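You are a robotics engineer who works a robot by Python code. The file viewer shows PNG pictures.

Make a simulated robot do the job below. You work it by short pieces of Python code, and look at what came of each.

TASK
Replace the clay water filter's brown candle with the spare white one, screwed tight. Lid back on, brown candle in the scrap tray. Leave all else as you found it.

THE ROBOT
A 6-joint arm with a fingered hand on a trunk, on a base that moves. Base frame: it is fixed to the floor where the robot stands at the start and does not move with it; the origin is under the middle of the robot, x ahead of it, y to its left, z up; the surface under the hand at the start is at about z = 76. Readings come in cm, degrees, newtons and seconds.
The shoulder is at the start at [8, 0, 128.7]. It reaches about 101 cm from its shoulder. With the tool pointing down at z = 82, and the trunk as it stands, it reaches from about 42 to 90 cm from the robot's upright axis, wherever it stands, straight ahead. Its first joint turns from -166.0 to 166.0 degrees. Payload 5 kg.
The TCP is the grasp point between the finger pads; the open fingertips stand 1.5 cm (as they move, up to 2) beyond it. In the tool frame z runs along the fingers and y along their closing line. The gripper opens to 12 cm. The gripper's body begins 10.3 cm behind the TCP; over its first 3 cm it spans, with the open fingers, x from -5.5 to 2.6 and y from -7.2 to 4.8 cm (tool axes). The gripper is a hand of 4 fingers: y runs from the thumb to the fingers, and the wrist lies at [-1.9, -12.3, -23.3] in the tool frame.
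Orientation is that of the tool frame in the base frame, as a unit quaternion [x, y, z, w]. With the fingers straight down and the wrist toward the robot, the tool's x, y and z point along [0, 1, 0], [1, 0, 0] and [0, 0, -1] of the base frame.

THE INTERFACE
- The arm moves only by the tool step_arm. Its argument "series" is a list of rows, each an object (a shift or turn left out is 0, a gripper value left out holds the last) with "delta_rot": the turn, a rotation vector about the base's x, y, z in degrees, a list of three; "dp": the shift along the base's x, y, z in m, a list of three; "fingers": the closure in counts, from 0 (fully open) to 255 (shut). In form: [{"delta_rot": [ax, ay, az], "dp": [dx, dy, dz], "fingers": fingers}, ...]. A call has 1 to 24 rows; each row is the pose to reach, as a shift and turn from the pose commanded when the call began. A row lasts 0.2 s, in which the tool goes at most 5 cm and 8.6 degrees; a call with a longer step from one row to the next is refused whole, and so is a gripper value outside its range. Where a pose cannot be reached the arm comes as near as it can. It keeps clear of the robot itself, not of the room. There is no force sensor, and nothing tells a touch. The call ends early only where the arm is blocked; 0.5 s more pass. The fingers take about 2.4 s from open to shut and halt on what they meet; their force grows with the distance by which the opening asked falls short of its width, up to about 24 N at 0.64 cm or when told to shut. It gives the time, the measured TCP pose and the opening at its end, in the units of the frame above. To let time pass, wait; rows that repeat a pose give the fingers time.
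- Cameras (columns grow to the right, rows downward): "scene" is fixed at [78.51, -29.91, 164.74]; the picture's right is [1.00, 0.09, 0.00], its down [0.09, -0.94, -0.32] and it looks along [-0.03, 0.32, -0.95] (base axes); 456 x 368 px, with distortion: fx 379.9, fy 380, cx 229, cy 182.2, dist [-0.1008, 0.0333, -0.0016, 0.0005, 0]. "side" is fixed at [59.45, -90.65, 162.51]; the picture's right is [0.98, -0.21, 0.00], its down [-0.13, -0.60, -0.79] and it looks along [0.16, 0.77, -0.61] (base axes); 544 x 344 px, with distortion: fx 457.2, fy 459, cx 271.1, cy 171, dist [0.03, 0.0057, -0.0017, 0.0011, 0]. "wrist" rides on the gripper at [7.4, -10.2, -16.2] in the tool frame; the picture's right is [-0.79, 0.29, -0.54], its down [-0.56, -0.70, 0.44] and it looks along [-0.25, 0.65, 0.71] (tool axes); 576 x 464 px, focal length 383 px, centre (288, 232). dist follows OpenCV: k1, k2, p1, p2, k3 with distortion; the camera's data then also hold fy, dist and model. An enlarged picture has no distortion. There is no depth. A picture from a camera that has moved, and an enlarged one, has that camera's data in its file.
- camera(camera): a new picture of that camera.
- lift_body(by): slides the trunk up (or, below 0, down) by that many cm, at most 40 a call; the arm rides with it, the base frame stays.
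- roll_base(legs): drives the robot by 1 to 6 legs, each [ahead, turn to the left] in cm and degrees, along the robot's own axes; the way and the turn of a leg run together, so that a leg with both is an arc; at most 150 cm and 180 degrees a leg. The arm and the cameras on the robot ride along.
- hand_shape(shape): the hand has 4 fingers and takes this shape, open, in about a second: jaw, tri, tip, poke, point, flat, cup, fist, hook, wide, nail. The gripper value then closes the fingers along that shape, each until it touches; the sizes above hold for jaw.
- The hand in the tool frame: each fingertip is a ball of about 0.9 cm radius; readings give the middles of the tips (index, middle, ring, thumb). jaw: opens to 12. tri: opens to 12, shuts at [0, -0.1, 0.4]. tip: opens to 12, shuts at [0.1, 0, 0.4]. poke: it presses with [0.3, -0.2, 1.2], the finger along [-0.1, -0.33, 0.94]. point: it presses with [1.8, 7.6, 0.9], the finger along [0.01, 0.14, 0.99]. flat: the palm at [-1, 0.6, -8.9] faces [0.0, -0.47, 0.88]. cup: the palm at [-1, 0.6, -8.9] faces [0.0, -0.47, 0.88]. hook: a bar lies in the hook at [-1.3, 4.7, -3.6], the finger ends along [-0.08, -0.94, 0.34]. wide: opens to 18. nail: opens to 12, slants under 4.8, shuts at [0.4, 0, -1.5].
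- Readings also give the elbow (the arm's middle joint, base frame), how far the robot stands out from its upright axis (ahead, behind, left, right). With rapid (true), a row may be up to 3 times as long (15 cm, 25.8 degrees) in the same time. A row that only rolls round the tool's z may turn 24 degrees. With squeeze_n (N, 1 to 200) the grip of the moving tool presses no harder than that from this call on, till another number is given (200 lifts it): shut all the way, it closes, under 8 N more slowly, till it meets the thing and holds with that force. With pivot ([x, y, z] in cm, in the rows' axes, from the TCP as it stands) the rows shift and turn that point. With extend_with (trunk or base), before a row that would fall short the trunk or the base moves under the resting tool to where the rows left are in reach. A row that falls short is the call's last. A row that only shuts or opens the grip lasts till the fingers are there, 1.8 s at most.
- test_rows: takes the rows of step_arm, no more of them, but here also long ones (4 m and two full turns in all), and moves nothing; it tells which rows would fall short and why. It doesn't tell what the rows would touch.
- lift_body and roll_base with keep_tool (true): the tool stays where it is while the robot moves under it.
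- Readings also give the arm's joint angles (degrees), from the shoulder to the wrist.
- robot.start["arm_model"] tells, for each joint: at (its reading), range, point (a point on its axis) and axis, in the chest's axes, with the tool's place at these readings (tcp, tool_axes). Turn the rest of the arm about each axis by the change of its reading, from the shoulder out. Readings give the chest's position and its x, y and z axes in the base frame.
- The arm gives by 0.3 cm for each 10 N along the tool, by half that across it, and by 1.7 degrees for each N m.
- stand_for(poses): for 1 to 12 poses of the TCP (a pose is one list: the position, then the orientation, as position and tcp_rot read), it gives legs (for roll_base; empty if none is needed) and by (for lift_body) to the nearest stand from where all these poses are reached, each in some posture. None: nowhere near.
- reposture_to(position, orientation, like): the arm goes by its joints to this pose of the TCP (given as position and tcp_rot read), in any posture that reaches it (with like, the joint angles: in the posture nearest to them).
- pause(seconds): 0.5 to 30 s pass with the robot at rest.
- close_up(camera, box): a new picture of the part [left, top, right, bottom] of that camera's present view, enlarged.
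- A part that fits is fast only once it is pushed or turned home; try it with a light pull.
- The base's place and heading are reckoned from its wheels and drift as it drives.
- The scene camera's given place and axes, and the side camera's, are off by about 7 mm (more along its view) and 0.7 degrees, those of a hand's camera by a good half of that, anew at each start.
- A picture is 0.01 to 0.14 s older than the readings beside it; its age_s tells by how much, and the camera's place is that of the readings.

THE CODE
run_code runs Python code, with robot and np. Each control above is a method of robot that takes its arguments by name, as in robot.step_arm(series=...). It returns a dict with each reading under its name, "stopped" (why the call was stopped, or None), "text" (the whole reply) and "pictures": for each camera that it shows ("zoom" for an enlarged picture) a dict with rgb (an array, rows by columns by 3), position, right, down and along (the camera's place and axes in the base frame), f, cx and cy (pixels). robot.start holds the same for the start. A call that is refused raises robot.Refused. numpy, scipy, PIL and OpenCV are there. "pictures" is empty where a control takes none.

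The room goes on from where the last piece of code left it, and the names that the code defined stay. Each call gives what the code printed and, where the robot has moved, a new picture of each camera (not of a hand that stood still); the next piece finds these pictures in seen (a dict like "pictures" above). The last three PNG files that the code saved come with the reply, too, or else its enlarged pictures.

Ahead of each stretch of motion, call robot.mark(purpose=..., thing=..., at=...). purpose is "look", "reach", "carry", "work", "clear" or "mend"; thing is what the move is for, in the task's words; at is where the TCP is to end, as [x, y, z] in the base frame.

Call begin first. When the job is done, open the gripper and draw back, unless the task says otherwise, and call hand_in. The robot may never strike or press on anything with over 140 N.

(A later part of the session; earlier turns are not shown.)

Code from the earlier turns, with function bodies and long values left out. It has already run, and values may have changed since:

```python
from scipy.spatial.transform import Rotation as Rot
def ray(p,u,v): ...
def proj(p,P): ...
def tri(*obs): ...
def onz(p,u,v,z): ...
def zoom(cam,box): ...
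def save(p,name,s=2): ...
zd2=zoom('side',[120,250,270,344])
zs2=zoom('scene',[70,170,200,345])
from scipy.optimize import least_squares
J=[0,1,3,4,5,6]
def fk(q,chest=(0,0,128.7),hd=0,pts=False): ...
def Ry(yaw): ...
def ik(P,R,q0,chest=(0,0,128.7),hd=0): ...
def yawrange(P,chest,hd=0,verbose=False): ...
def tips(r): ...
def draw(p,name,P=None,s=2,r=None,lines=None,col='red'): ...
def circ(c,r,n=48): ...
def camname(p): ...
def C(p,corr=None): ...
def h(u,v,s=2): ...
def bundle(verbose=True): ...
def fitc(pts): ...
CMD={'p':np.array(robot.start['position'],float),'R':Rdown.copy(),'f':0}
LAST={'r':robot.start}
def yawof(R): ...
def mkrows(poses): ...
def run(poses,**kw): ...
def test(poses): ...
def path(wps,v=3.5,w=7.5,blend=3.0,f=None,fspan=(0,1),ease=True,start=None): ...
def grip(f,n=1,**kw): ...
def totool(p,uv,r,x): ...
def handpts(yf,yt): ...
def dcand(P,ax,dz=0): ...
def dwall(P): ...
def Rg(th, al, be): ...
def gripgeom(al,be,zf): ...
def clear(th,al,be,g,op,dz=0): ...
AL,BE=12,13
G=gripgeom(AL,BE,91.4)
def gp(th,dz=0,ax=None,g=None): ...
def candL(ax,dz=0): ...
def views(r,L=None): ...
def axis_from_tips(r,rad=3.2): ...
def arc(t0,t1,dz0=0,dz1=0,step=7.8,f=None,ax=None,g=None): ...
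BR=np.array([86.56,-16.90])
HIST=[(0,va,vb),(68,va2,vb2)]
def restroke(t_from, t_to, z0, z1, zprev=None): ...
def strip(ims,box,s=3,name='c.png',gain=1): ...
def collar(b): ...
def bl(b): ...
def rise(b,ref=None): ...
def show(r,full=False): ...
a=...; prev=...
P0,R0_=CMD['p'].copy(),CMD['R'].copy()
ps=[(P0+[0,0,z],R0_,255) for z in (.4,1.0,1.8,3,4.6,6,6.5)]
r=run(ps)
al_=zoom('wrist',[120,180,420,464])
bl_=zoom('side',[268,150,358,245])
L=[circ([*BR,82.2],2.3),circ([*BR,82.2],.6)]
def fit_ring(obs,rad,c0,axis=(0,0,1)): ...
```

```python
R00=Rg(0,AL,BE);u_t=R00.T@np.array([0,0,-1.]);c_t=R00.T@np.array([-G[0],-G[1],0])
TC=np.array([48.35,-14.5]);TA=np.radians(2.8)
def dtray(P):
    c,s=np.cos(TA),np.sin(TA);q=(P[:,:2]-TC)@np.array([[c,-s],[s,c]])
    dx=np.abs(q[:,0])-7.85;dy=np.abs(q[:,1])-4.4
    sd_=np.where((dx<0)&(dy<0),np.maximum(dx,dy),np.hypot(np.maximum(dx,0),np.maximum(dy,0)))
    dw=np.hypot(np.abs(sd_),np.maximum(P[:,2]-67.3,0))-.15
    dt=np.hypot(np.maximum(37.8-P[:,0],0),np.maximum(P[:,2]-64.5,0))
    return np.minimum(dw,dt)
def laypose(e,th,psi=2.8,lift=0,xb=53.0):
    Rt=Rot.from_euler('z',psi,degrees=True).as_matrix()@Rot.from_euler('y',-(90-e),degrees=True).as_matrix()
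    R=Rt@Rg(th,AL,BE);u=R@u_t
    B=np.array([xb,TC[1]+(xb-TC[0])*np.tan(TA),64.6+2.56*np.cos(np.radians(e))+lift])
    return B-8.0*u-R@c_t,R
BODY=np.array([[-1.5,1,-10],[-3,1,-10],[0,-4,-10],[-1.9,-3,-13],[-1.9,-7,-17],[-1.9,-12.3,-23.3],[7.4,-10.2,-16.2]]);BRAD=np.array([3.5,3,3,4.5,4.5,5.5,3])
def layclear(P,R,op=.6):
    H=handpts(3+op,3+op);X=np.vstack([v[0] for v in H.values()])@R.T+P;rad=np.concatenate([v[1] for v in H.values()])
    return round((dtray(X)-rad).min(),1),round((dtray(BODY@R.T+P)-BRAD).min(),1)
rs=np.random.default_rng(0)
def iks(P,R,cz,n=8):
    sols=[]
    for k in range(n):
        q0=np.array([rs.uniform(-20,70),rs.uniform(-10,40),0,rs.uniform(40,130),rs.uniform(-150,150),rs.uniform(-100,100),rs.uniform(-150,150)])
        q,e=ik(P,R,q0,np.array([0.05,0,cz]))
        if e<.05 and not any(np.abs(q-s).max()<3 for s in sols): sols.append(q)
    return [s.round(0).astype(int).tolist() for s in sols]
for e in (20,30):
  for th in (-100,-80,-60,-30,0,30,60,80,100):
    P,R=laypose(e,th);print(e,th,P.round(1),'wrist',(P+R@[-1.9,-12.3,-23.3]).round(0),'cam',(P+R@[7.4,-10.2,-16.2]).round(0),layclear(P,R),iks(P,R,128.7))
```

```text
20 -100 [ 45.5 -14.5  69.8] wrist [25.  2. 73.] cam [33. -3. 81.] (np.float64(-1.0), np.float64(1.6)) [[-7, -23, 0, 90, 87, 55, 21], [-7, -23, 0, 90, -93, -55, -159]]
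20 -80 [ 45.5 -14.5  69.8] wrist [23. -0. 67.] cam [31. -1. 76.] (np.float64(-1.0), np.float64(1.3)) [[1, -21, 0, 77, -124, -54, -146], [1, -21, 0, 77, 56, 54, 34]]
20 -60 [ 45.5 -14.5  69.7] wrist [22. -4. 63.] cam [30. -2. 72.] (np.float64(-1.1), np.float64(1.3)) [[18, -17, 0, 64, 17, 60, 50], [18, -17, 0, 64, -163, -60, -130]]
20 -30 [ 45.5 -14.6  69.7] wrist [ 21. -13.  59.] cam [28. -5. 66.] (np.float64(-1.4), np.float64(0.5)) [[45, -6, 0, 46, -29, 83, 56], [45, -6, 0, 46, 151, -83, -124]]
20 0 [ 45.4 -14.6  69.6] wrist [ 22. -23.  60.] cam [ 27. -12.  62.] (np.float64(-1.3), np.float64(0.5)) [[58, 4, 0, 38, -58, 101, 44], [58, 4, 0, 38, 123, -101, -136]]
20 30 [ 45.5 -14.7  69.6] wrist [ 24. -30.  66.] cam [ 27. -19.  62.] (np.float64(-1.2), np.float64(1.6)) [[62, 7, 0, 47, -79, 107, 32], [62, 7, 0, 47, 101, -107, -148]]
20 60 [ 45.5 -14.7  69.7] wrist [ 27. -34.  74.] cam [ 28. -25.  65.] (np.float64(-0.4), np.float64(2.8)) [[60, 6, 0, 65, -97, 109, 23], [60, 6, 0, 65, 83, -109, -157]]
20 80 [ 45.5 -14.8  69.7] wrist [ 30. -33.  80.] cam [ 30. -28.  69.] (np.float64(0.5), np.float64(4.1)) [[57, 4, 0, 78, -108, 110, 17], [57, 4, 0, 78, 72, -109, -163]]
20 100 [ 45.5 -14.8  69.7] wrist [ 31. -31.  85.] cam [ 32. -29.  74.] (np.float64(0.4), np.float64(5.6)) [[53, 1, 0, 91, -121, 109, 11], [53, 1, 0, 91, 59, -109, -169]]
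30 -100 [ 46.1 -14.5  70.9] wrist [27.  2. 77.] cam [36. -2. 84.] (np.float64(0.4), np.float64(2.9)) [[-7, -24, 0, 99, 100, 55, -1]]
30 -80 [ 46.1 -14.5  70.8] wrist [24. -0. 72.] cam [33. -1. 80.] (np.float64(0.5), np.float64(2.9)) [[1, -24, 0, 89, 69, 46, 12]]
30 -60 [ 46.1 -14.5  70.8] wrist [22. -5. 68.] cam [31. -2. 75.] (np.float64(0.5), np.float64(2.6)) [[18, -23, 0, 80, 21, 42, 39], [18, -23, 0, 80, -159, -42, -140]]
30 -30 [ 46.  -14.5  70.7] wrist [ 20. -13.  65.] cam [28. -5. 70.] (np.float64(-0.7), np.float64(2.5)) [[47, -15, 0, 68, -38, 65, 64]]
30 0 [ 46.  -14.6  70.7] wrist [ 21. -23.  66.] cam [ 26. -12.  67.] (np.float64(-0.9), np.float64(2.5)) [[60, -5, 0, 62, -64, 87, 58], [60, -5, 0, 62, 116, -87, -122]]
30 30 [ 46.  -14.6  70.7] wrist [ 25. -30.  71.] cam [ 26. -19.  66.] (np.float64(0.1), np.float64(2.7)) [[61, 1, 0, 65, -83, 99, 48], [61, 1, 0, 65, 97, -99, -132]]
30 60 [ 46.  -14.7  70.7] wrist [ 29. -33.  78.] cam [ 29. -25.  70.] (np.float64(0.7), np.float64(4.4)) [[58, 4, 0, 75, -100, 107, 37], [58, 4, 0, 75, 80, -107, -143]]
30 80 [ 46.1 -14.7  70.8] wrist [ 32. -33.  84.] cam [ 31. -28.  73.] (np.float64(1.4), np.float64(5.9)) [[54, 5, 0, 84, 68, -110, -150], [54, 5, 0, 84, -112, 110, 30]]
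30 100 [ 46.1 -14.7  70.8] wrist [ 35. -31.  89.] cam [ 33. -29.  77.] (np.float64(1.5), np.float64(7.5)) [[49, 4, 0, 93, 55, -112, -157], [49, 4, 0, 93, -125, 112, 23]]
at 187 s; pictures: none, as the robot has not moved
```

```python
def Rtt(th,tilt,psi=2.8): return Rot.from_euler('z',psi,degrees=True).as_matrix()@Rot.from_euler('y',-tilt,degrees=True).as_matrix()@Rg(th,AL,BE)
def track(ps,q=None,cz=None,pr=True):
    q=np.array(LAST['r']['joint angles'] if q is None else q,float);ch=np.array(LAST['r']['chest position'],float)
    if cz: ch[2]=cz
    bad=0
    for P,R,_ in ps:
        q,e=ik(P,R,q,ch);bad=max(bad,e)
        if pr:
            pp=fk(q,ch,pts=True);print(P.round(1),q.round(0)[J],round(e,2),'stem',(P+R@(c_t+9.3*u_t)).round(1),'wr',pp[5].round(0),'elb',pp[3].round(0),layclear(P,R,0))
    return bad,q
Pl,Rl=laypose(20,74)
print(Pl,layclear(Pl,Rl))
wps=[([86.4,-16.8,106.5],Rtt(-22,0)),([66,-15,106],Rtt(8,14)),([51,-14.7,90],Rtt(42,48)),(Pl+[0,0,7],Rtt(66,66)),(Pl+[0,0,1.5],Rl)]
ps=path(wps,v=3.6,w=7.5,blend=3);print(len(ps))
track(ps)
```

```text
[ 45.47508936 -14.74795811  69.68240618] (np.float64(0.3), np.float64(3.7))
21
[ 86.4 -16.8 100.5] [ 16.  47.  77.   5. -74.  11.] 0.0 stem [ 86.5 -16.9  91.2] wr [ 68. -17. 120.] elb [ 39.  -9. 104.] (np.float64(34.1), np.float64(41.7))
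[ 86.4 -16.8 104. ] [ 16.  50.  78.   7. -78.  10.] 0.0 stem [ 86.5 -16.9  94.7] wr [ 68. -17. 123.] elb [ 40.  -9. 105.] (np.float64(37.7), np.float64(45.2))
[ 84.8 -16.7 106.1] [ 17.  49.  83.  10. -81.   7.] 0.0 stem [ 85.1 -16.8  96.8] wr [ 66. -18. 125.] elb [ 40. -10. 105.] (np.float64(39.7), np.float64(47.2))
[ 81.6 -16.4 106.4] [ 19.  45.  91.  15. -84.   3.] 0.0 stem [ 82.2 -16.5  97.1] wr [ 63. -19. 125.] elb [ 38. -11. 103.] (np.float64(39.8), np.float64(47.2))
[ 78.  -16.1 106.3] [ 22.  41.  98.  22. -86.  -2.] 0.0 stem [ 79.  -16.2  97.1] wr [ 59. -21. 124.] elb [ 35. -11. 100.] (np.float64(39.6), np.float64(46.1))
[ 74.4 -15.7 106.2] [ 25.  37. 105.  29. -88.  -6.] 0.0 stem [ 75.8 -15.9  97. ] wr [ 55. -22. 123.] elb [ 33. -12.  99.] (np.float64(39.4), np.float64(44.7))
[ 70.8 -15.4 106.1] [ 28.  34. 110.  36. -90. -10.] 0.0 stem [ 72.6 -15.5  97. ] wr [ 51. -23. 122.] elb [ 31. -12.  97.] (np.float64(38.1), np.float64(43.7))
[ 67.3 -15.1 105.8] [ 32.  30. 114.  43. -92. -15.] 0.0 stem [ 69.6 -15.1  96.8] wr [ 48. -25. 121.] elb [ 28. -13.  95.] (np.float64(36.8), np.float64(42.6))
[ 64.4 -15.  104.2] [ 35.  25. 117.  50. -91. -23.] 0.0 stem [ 67.3 -15.   95.4] wr [ 45. -26. 118.] elb [ 25. -12.  94.] (np.float64(34.6), np.float64(40.5))
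[ 62.  -14.9 101.8] [ 38.  20. 118.  57. -88. -33.] 0.0 stem [ 65.8 -15.1  93.2] wr [ 42. -27. 114.] elb [ 22. -11.  92.] (np.float64(31.6), np.float64(37.4))
[ 59.6 -14.9  99.2] [ 41.  15. 117.  64. -86. -45.] 0.0 stem [ 64.2 -15.   91.1] wr [ 39. -28. 110.] elb [19. -9. 90.] (np.float64(28.8), np.float64(34.4))
[ 57.3 -14.8  96.7] [ 44.  11. 116.  72. -87. -58.] 0.0 stem [ 62.6 -14.9  89. ] wr [ 37. -29. 107.] elb [16. -8. 89.] (np.float64(26.1), np.float64(31.3))
[ 54.9 -14.8  94.2] [ 48.   8. 113.  78. -89. -70.] 0.0 stem [ 60.9 -14.8  87. ] wr [ 35. -30. 103.] elb [14. -7. 89.] (np.float64(23.6), np.float64(27.5))
[ 52.6 -14.7  91.6] [ 51.   5. 109.  84. -93. -82.] 0.0 stem [ 59.2 -14.5  85.1] wr [ 33. -31.  99.] elb [13. -6. 89.] (np.float64(21.1), np.float64(24.0))
[ 50.6 -14.7  88.7] [ 53.   4. 105.  87. -97. -94.] 0.0 stem [ 57.7 -14.4  82.8] wr [ 32. -32.  96.] elb [12. -5. 88.] (np.float64(18.3), np.float64(20.7))
[ 49.1 -14.7  85.5] [  55.    3.  101.   87. -101. -107.] 0.0 stem [ 56.7 -14.4  80.1] wr [ 31. -33.  92.] elb [11. -5. 88.] (np.float64(15.1), np.float64(17.6))
[ 47.7 -14.7  82.1] [  56.    2.   96.   86. -105. -119.] 0.0 stem [ 55.7 -14.4  77.4] wr [ 30. -33.  89.] elb [11. -5. 88.] (np.float64(12.0), np.float64(15.1))
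[ 46.4 -14.7  78.8] [  58.    2.   91.   84. -108. -132.] 0.0 stem [ 54.7 -14.3  74.7] wr [ 29. -33.  86.] elb [11. -5. 88.] (np.float64(8.8), np.float64(11.8))
[ 45.6 -14.7  75.3] [  58.    3.   85.   81. -110. -145.] 0.0 stem [ 54.2 -14.3  71.7] wr [ 29. -34.  83.] elb [11. -5. 88.] (np.float64(5.7), np.float64(8.6))
[ 45.5 -14.7  72.4] [  58.    3.   80.   78. -110. -154.] 0.0 stem [ 54.2 -14.2  69.2] wr [ 29. -34.  81.] elb [11. -5. 88.] (np.float64(3.1), np.float64(6.1))
[ 45.5 -14.7  71.2] [  58.    4.   78.   76. -110. -158.] 0.0 stem [ 54.2 -14.2  68.1] wr [ 29. -34.  80.] elb [11. -6. 88.] (np.float64(2.0), np.float64(5.0))
at 187 s; pictures: none, as the robot has not moved
```

```python
test(ps+[(Pl,Rl,None)])
print(max(np.degrees(Rot.from_matrix(b[1]@a[1].T).magnitude()) for a,b in zip(ps,ps[1:])))
```

```text
every row is in reach
fingertips at the last pose, as now bent (base frame): [[44.8, -11.5, 69.5], [46.0, -12.2, 71.4], [40.9, -18.3, 75.9], [46.1, -17.3, 68.5]]
7.541625038764573
at 187 s; pictures: scene, wrist, side
```

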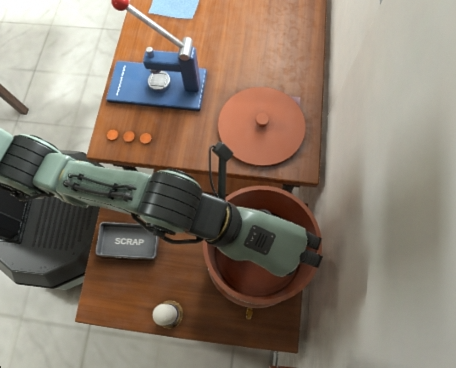

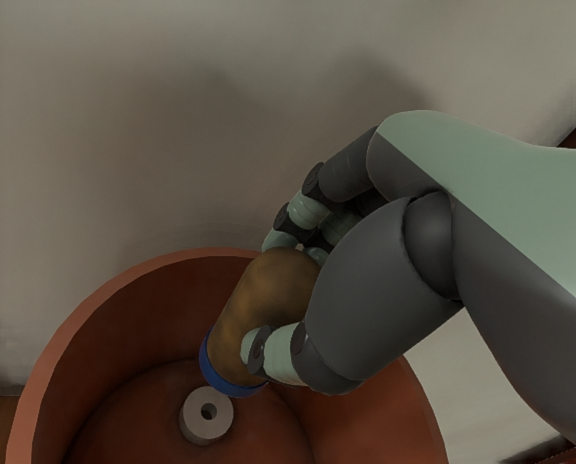

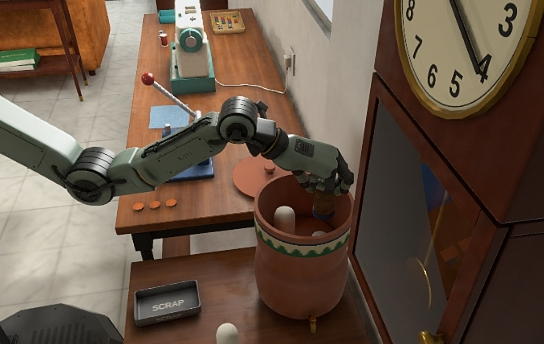

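```python
wps=[([86.4,-16.8,107.5],Rtt(-22,0)),([66,-15,107],Rtt(8,14)),([51,-14.7,90],Rtt(42,48)),(Pl+[0,0,7],Rtt(66,66)),(Pl+[0,0,2.2],Rl)]
ps=path(wps,v=3.3,w=7.2,blend=3,f=255);print(len(ps))
r=run(ps)
def candmodel(r,shift=(0,0,0)):
    R=Rot.from_quat(r['tcp_rot']).as_matrix();P=np.array(r['position'])+R@c_t+shift;u=R@u_t
    a=np.cross(u,[0.3,1,0.2]);a/=np.linalg.norm(a);b=np.cross(u,a);t=np.linspace(0,2*np.pi,33)[:,None]
    return [P+s*u+rr*(np.cos(t)*a+np.sin(t)*b) for s,rr in ((8,2.56),(6.8,2.56),(9.3,.5),(-.4,2.38),(-2.05,1.25))]
TR=np.array([[40.5,-10.6,67.3],[56.1,-9.8,67.3],[56.6,-18.5,67.3],[40.9,-19.3,67.3],[40.5,-10.6,67.3]])
def tviews(r):
    a=zoom('scene',[70,195,190,290]);b=zoom('side',[105,250,235,344]);w=robot.camera(camera='wrist')['pictures']['wrist']
    for p,n in((a,'a.png'),(b,'b.png'),(w,'c.png')): draw(C(p),n,lines=candmodel(r)+[TR])
    return a,b,w
ta,tb,tw=tviews(r)
```

```text
23
t 191.9 stop None pos [45.33, -14.7, 71.66] err [-0.15  0.05 -0.22] rot err [ 0.3 -0.1 -0.1] gap 3.86 q [58.3, 3.2, 0.0, 79.2, 76.9, -110.4, -157.1]
at 192 s; pictures: scene, wrist, side, a.png, b.png, c.png
```

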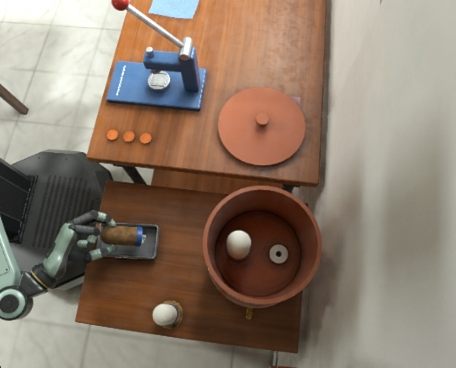

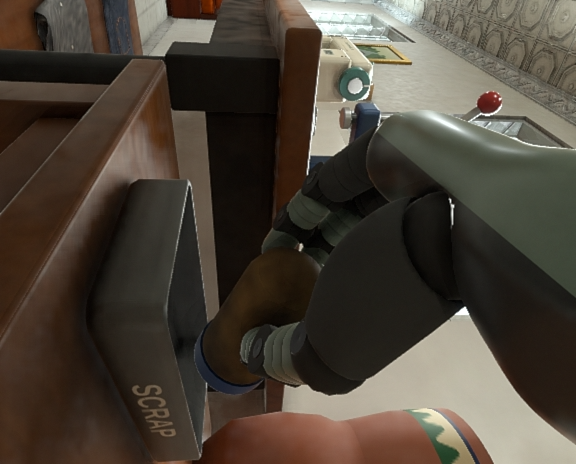

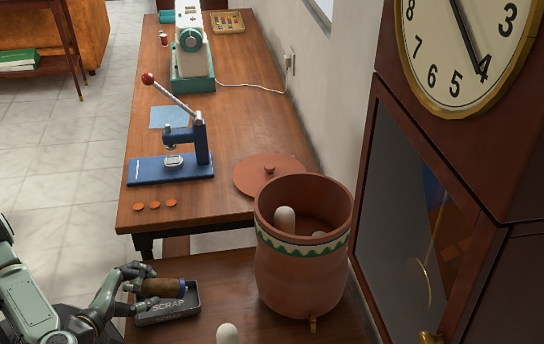

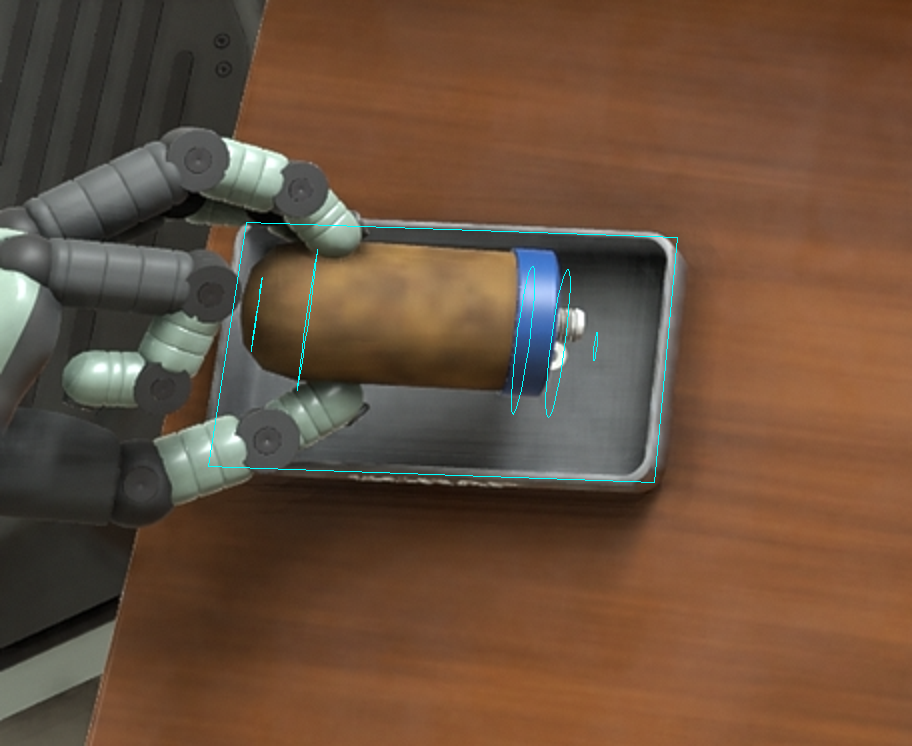

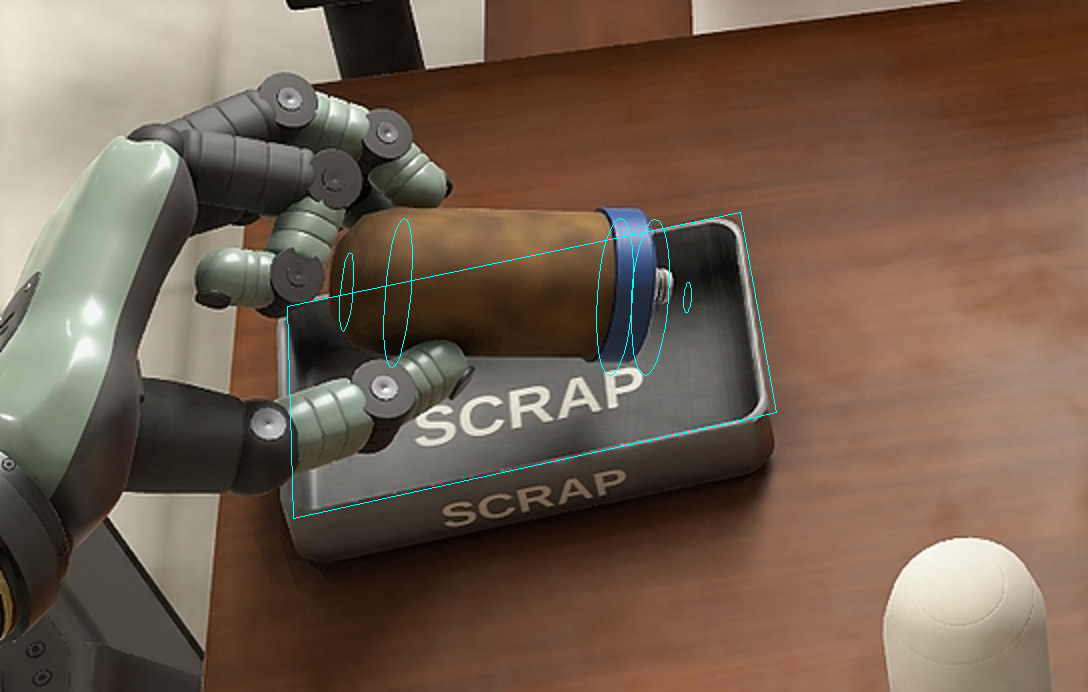

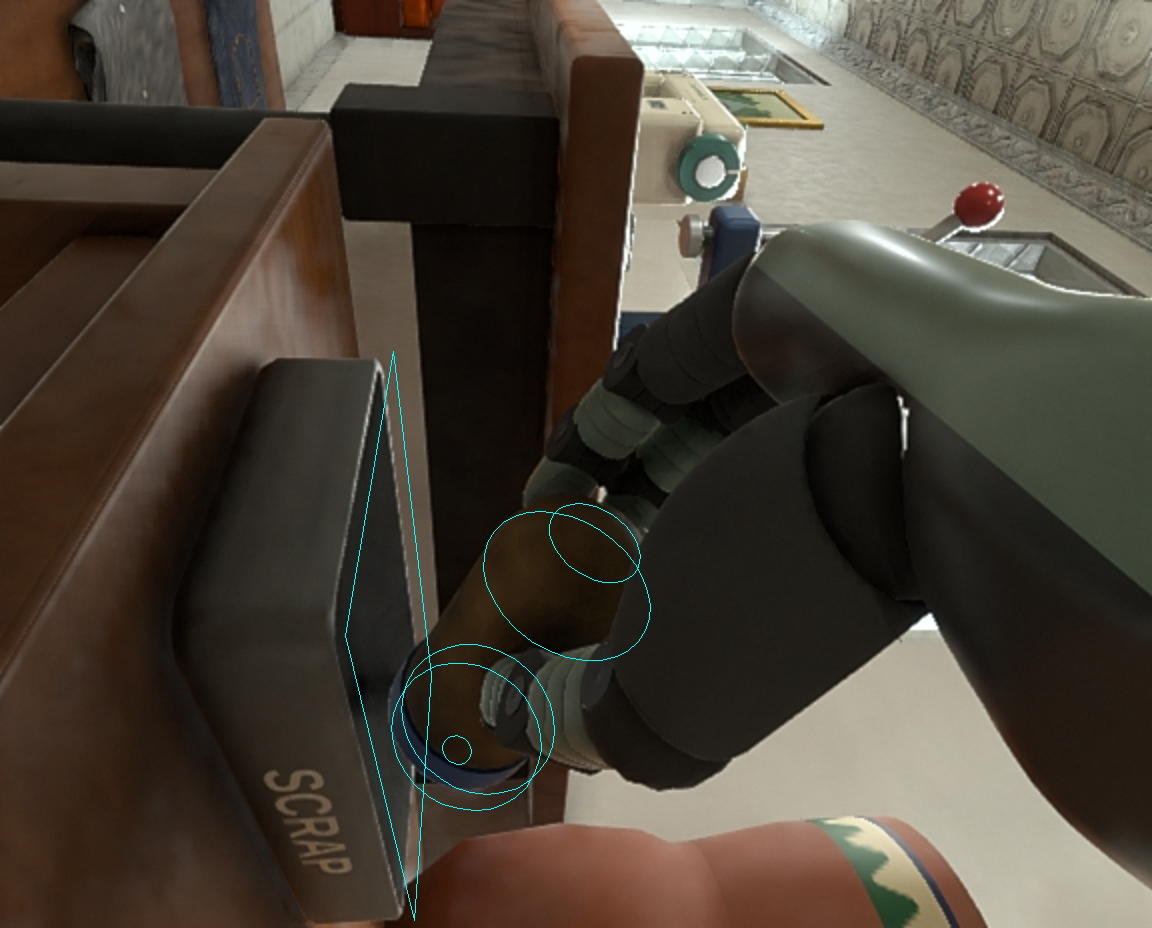

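```python
rt=LAST['r']
print('stem tip',tri((C(ta),*h(584,324)),(C(tb),*h(672,286))),'top',tri((C(ta),*h(243,312)),(C(tb),*h(330,275))),'model',[c.mean(0).round(2) for c in candmodel(rt)])
zh_s=zoom('scene',[255,235,302,272]);zh_d=zoom('side',[300,220,340,246])
draw(C(zh_s),'a.png',lines=[circ([*BR,83.2],1.95),circ([*BR,83.2],.63)]);draw(C(zh_d),'b.png',lines=[circ([*BR,83.2],1.95),circ([*BR,83.2],.63)])
draw(C(ta),'c.png',tips(rt),r=.9)
print(tips(rt))
```

```text
stem tip (array([ 53.54, -13.38,  68.36]), [0.04, 0.04]) top (array([ 43.17, -14.74,  73.34]), [0.12, 0.12]) model [array([ 52.89, -14.24,  69.07]), array([ 51.76, -14.3 ,  69.48]), array([ 54.09, -14.16,  68.58]), array([ 44.99, -14.63,  71.92]), array([ 43.43, -14.7 ,  72.45])]
[[ 44.71698707 -11.47741047  71.45719   ]
 [ 45.95064148 -12.01497286  73.28555634]
 [ 40.75231355 -18.17891469  77.91643184]
 [ 45.9455676  -17.18370747  70.53520058]]
at 192 s; pictures: a.png, b.png, c.png
```

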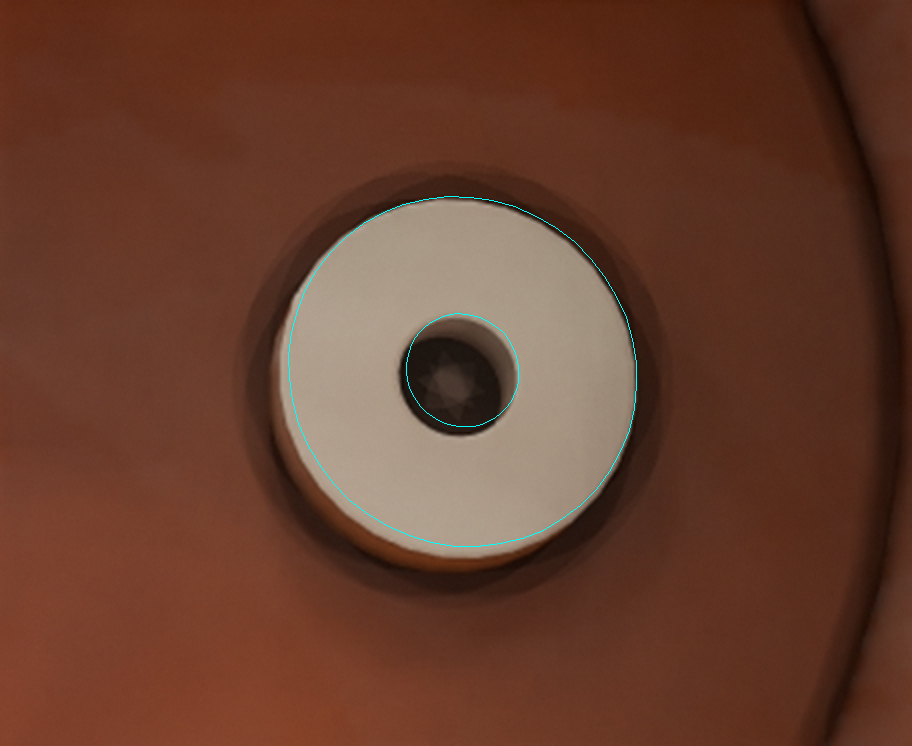

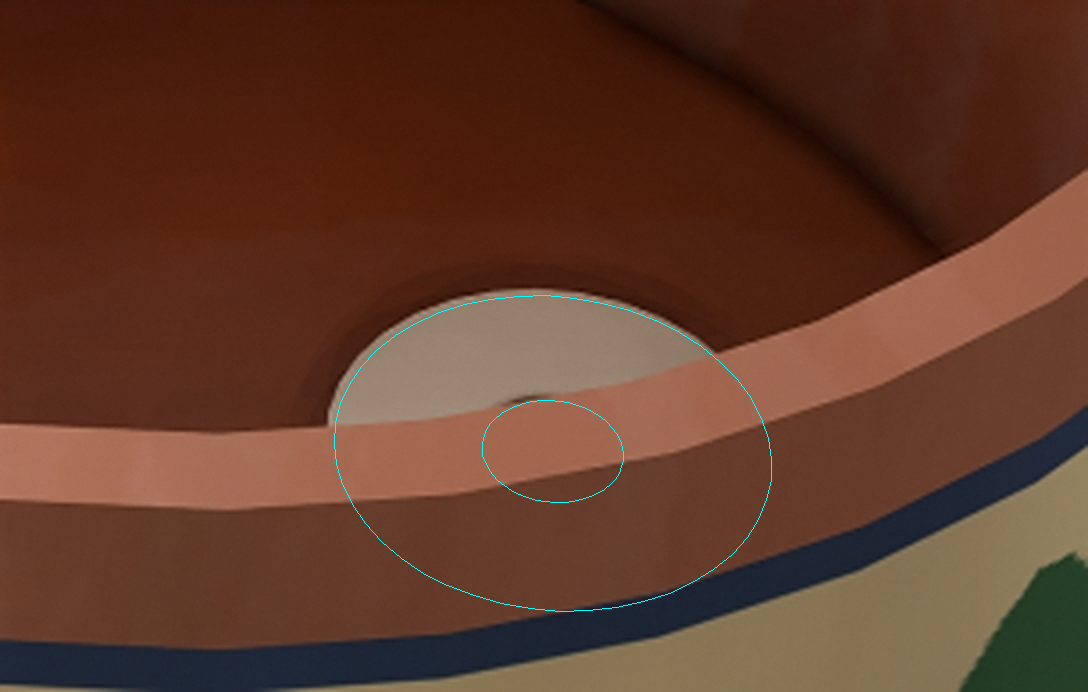

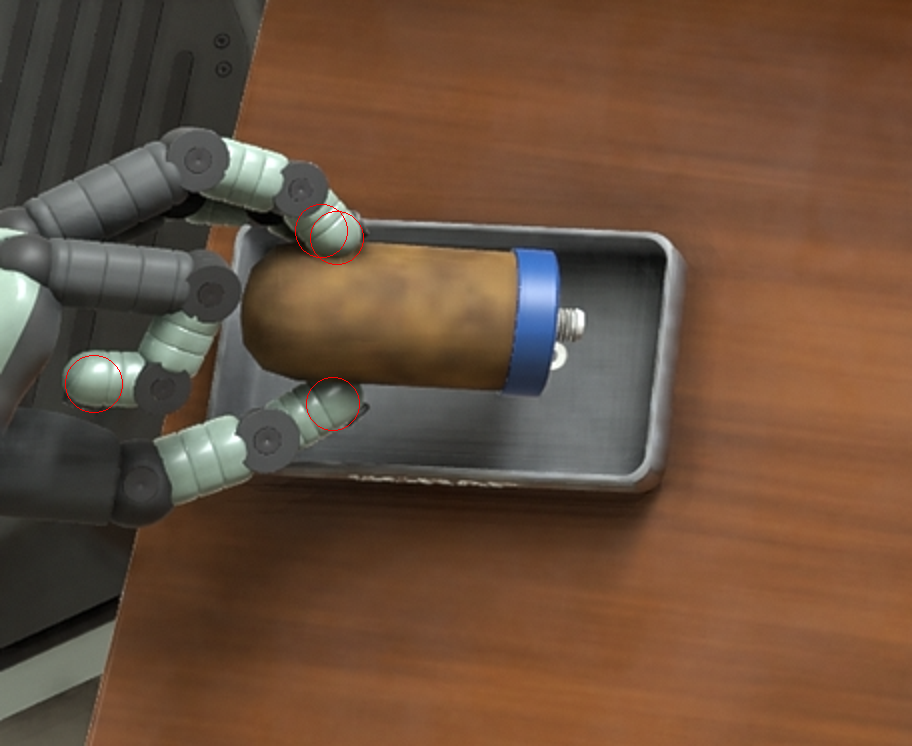

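```python
BR=np.array([86.51,-16.95])
Pend=CMD['p']+[.7,-.55,-1.85]
print(layclear(Pend-[.15,0,.2],Rl,.7))
r=run(path([(Pend,Rl)],v=.7,f=255))
robot.mark(purpose='clear',thing='brown candle',at=[float(x) for x in (Pend+[-1,0,8]).round(1)])
r=run([(Pend,Rl,f) for f in (168,162,156,150,143,136)])
ta,tb,tw=tviews(r)
save(ta,'a.png');save(tb,'b.png')
```

```text
(np.float64(0.1), np.float64(3.8))
t 193.3 stop None pos [46.16, -15.19, 69.98] err [-0.02  0.11 -0.05] rot err [ 0.1  0.  -0.3] gap 3.86 q [57.5, 5.5, 0.0, 73.6, 75.7, -108.8, -160.3]
t 195.0 stop None pos [46.13, -15.18, 70.03] err [-0.05  0.12 -0.  ] rot err [ 0.1  0.  -0.3] gap 5.55 q [57.5, 5.4, 0.0, 73.7, 75.8, -108.8, -160.3]
at 195 s; pictures: scene, wrist, side, c.png, a.png, b.png
```

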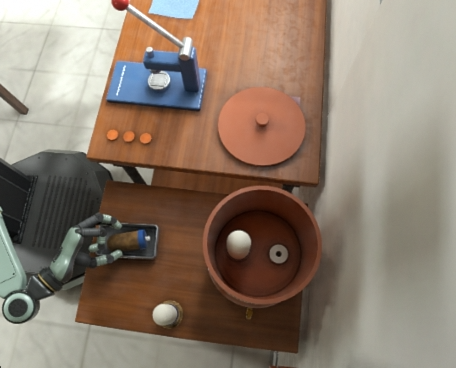

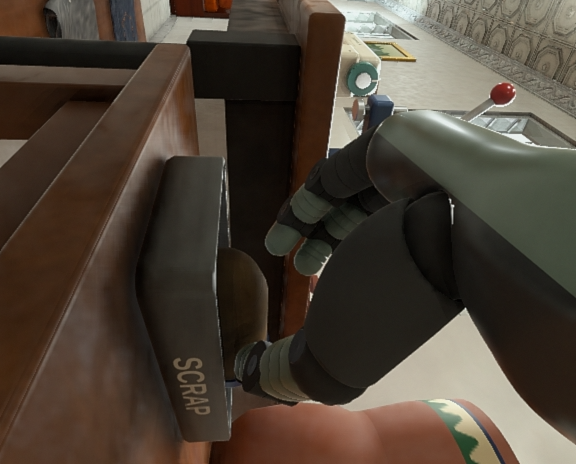

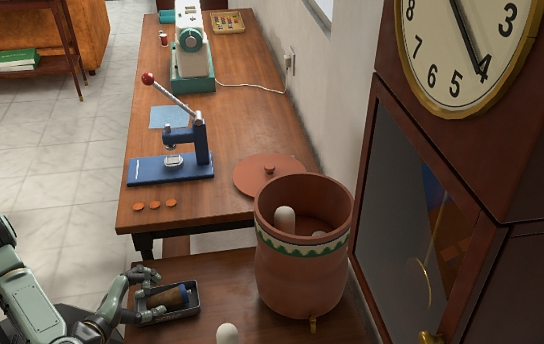

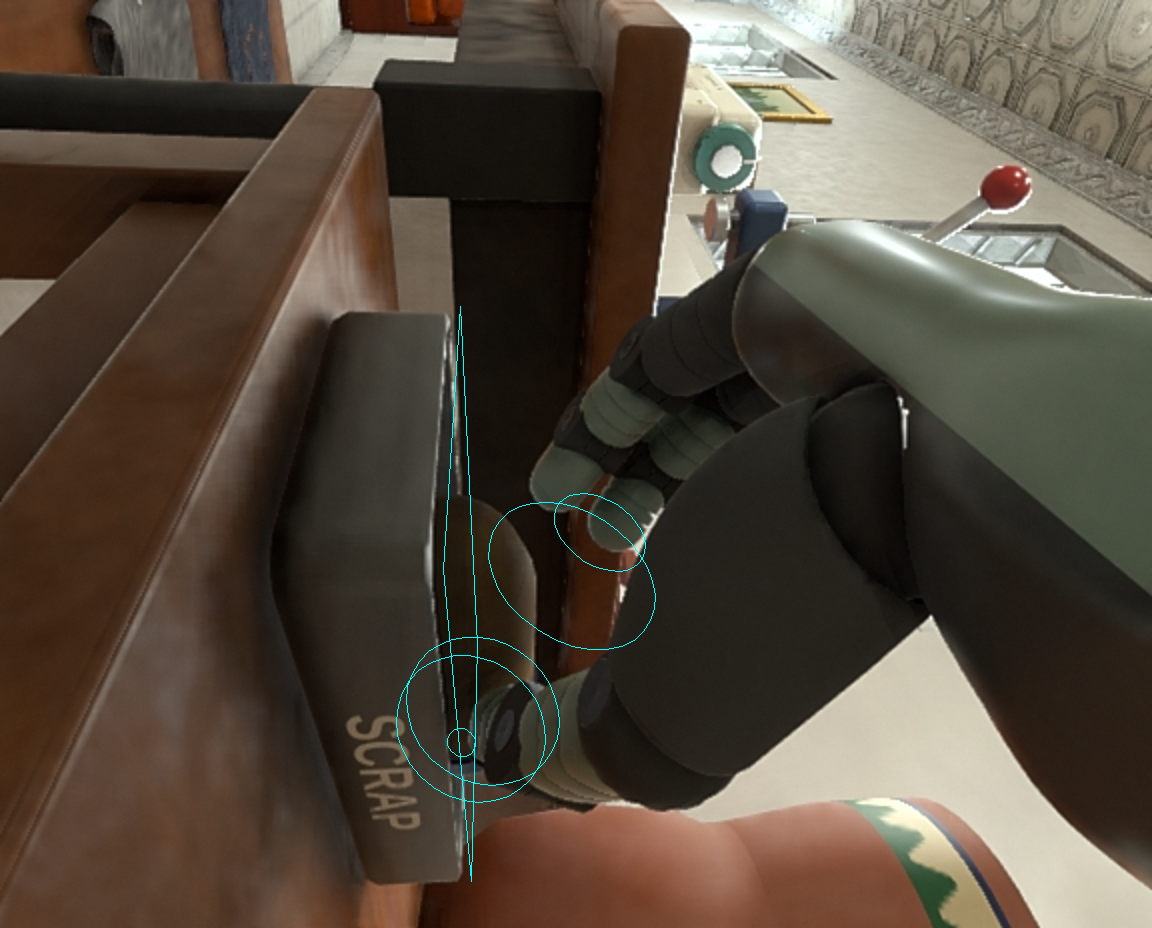

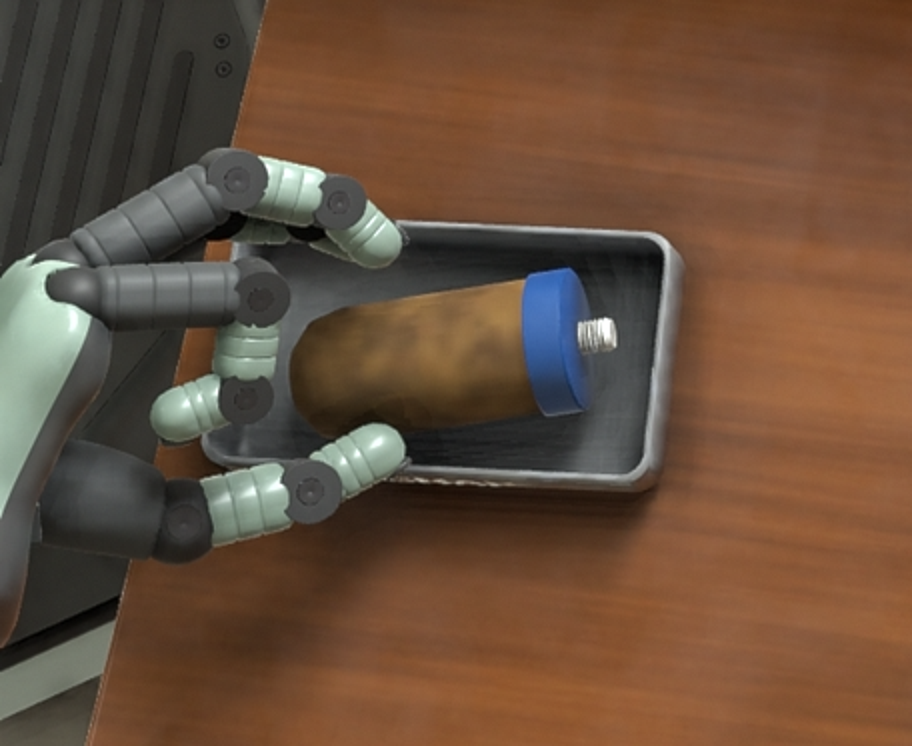

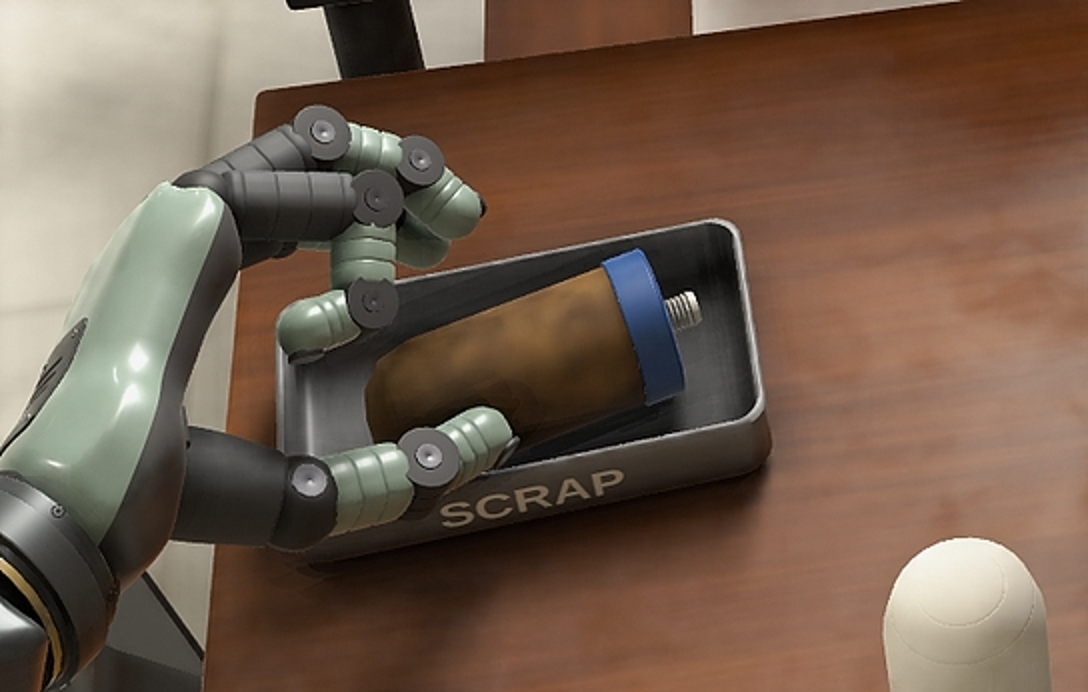

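```python
zs3c=zoom('scene',[145,292,190,337]);zd3c=zoom('side',[195,305,260,344])
X,_=tri((C(zs3c),*h(360,381)),(C(zd3c),*h(531,437)));print(X,_)
SP=X[:2];DZS=X[2]-93.2
draw(C(zs3c),'a.png',lines=candL(SP,DZS));draw(C(zd3c),'b.png',lines=candL(SP,DZS))
THS=-5
Pg,Rgg=gp(THS,DZS+6,SP)
wps=[(CMD['p']+[-.5,0,7],Rtt(68,66)),([53,-22,84],Rtt(32,32)),(Pg,Rgg)]
ps=path(wps,v=3.3,w=7.6,blend=3,f=122);print(len(ps));track(ps);test(ps+[(*gp(THS,DZS,SP),None)])
```

```text
[ 61.6  -32.1   75.84] [0.01, 0.01]
17
[ 46.1 -15.3  71.6] [  58.    5.   77.   77. -110. -156.] 0.0 stem [ 54.8 -14.8  68.4] wr [ 30. -34.  80.] elb [12. -6. 88.] (np.float64(2.2), np.float64(5.4))
[ 45.9 -15.3  74.8] [  58.    4.   83.   80. -111. -147.] 0.0 stem [ 54.5 -14.8  71.2] wr [ 29. -34.  83.] elb [11. -6. 88.] (np.float64(5.1), np.float64(8.3))
[ 46.2 -15.7  77.1] [  58.    4.   87.   82. -110. -138.] 0.0 stem [ 54.6 -15.4  73.1] wr [ 29. -34.  85.] elb [11. -6. 88.] (np.float64(7.2), np.float64(10.6))
[ 47.1 -16.6  78.4] [  58.    5.   89.   82. -107. -129.] 0.0 stem [ 55.2 -16.4  73.8] wr [ 30. -35.  87.] elb [12. -6. 88.] (np.float64(8.3), np.float64(12.1))
[ 48.2 -17.6  79.5] [  57.    6.   90.   82. -105. -120.] 0.0 stem [ 55.8 -17.6  74.1] wr [ 31. -35.  88.] elb [12. -7. 89.] (np.float64(9.2), np.float64(13.6))
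[ 49.3 -18.7  80.5] [  57.    7.   91.   82. -102. -111.] 0.0 stem [ 56.4 -18.7  74.5] wr [ 31. -36.  89.] elb [13. -7. 89.] (np.float64(10.3), np.float64(15.1))
[ 50.4 -19.7  81.6] [  56.    8.   92.   81.  -99. -102.] 0.0 stem [ 57.  -19.7  74.9] wr [ 32. -36.  91.] elb [13. -8. 89.] (np.float64(11.4), np.float64(16.7))
[ 51.6 -20.7  82.6] [ 55.  10.  92.  79. -97. -93.] 0.0 stem [ 57.4 -20.6  75.4] wr [ 33. -37.  93.] elb [14. -9. 89.] (np.float64(12.6), np.float64(18.2))
[ 52.7 -21.7  83.5] [ 55.  11.  93.  77. -95. -85.] 0.0 stem [ 57.9 -21.6  75.8] wr [ 34. -37.  94.] elb [ 15. -10.  90.] (np.float64(13.7), np.float64(19.7))
[ 53.9 -23.   83.5] [ 54.  12.  93.  74. -92. -78.] 0.0 stem [ 58.5 -22.9  75.5] wr [ 35. -37.  95.] elb [ 15. -10.  90.] (np.float64(14.2), np.float64(20.5))
[ 55.1 -24.5  83. ] [ 53.  13.  93.  69. -88. -71.] 0.0 stem [ 59.  -24.6  74.6] wr [ 36. -37.  96.] elb [ 16. -10.  90.] (np.float64(14.3), np.float64(20.8))
[ 56.3 -26.   82.4] [ 52.  14.  93.  64. -85. -65.] 0.0 stem [ 59.6 -26.2  73.7] wr [ 37. -37.  96.] elb [ 16. -11.  90.] (np.float64(14.5), np.float64(21.1))
[ 57.6 -27.4  81.8] [ 51.  15.  92.  59. -82. -58.] 0.0 stem [ 60.1 -27.8  72.8] wr [ 38. -37.  97.] elb [ 17. -11.  90.] (np.float64(14.7), np.float64(21.4))
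[ 58.8 -28.9  81.2] [ 49.  17.  91.  53. -79. -51.] 0.0 stem [ 60.6 -29.2  72. ] wr [ 40. -37.  98.] elb [ 18. -12.  91.] (np.float64(14.3), np.float64(21.3))
[ 60.1 -30.4  80.6] [ 48.  19.  89.  47. -77. -43.] 0.0 stem [ 61.  -30.6  71.3] wr [ 42. -37.  98.] elb [ 19. -12.  91.] (np.float64(13.9), np.float64(21.2))
[ 61.  -31.5  80.1] [ 46.  21.  87.  42. -76. -37.] 0.0 stem [ 61.4 -31.7  70.8] wr [ 43. -37.  99.] elb [ 20. -13.  92.] (np.float64(13.6), np.float64(21.1))
[ 61.5 -32.1  79.9] [ 46.  22.  86.  39. -76. -35.] 0.0 stem [ 61.6 -32.1  70.6] wr [ 44. -37.  99.] elb [ 21. -13.  92.] (np.float64(13.5), np.float64(21.1))
every row is in reach
fingertips at the last pose, as now bent (base frame): [[65.2, -31.3, 74.4], [65.1, -33.4, 73.9], [59.0, -36.5, 79.3], [57.8, -31.6, 72.8]]
at 195 s; pictures: scene, wrist, side, a.png, b.png
```

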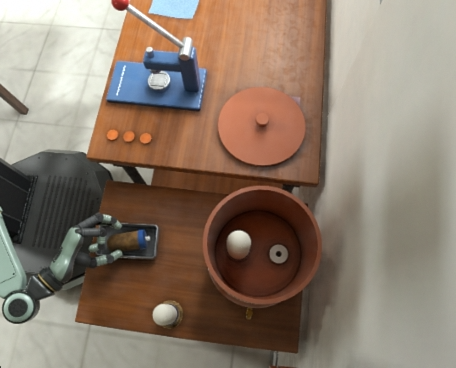

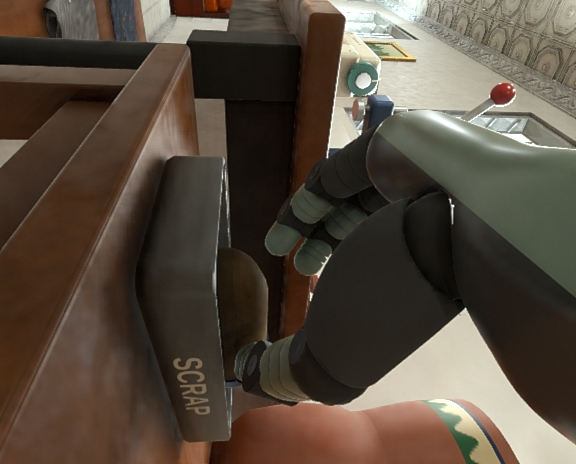

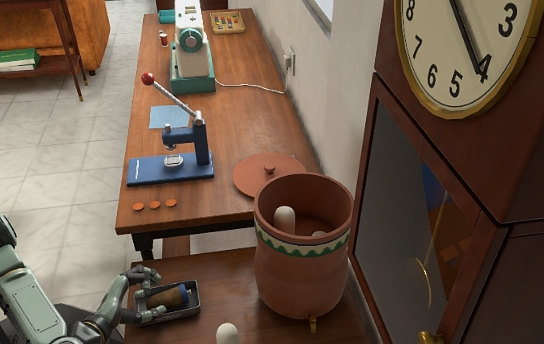

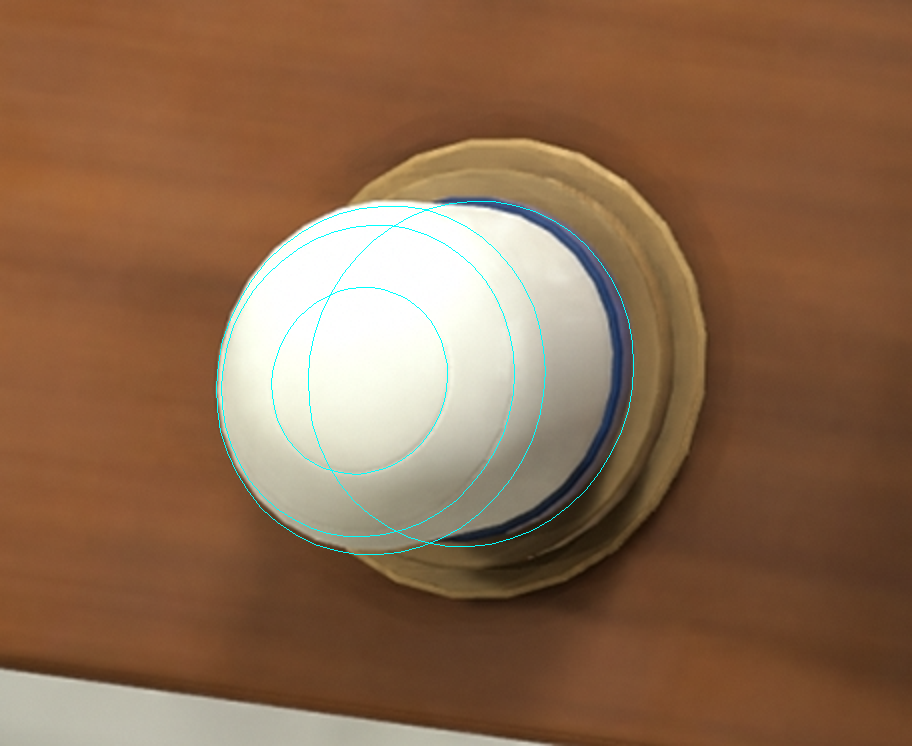

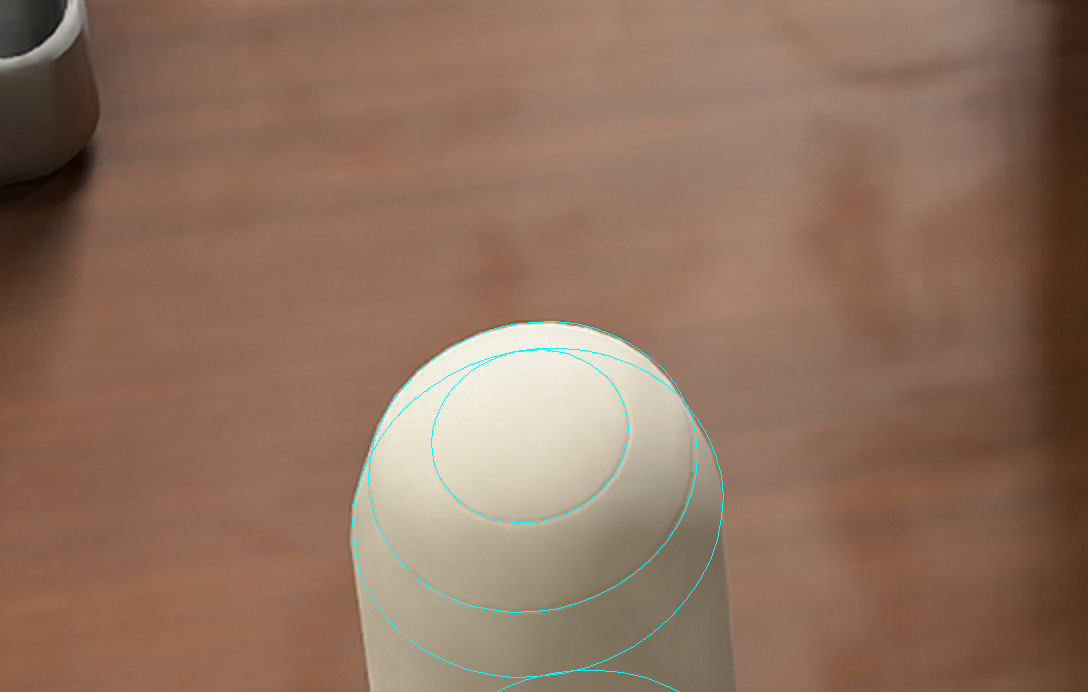

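```python
robot.mark(purpose='reach',thing='spare white candle',at=[float(x) for x in gp(THS,DZS,SP)[0].round(1)])
r=run(ps)
ws=zoom('wrist',[120,180,420,464]);ds=zoom('side',[170,260,290,344]);ss=zoom('scene',[70,195,210,345])
draw(C(ws),'a.png',tips(r),r=.9,lines=candL(SP,DZS));draw(C(ds),'b.png',tips(r),r=.9,lines=candL(SP,DZS));save(ss,'c.png')
```

```text
t 198.8 stop None pos [61.63, -32.28, 79.97] err [ 0.15 -0.22  0.1 ] rot err [0.1 0.  0.1] gap 6.15 q [45.8, 21.7, 0.0, 86.4, 39.4, -76.1, -34.7]
at 199 s; pictures: scene, wrist, side, a.png, b.png, c.png
```

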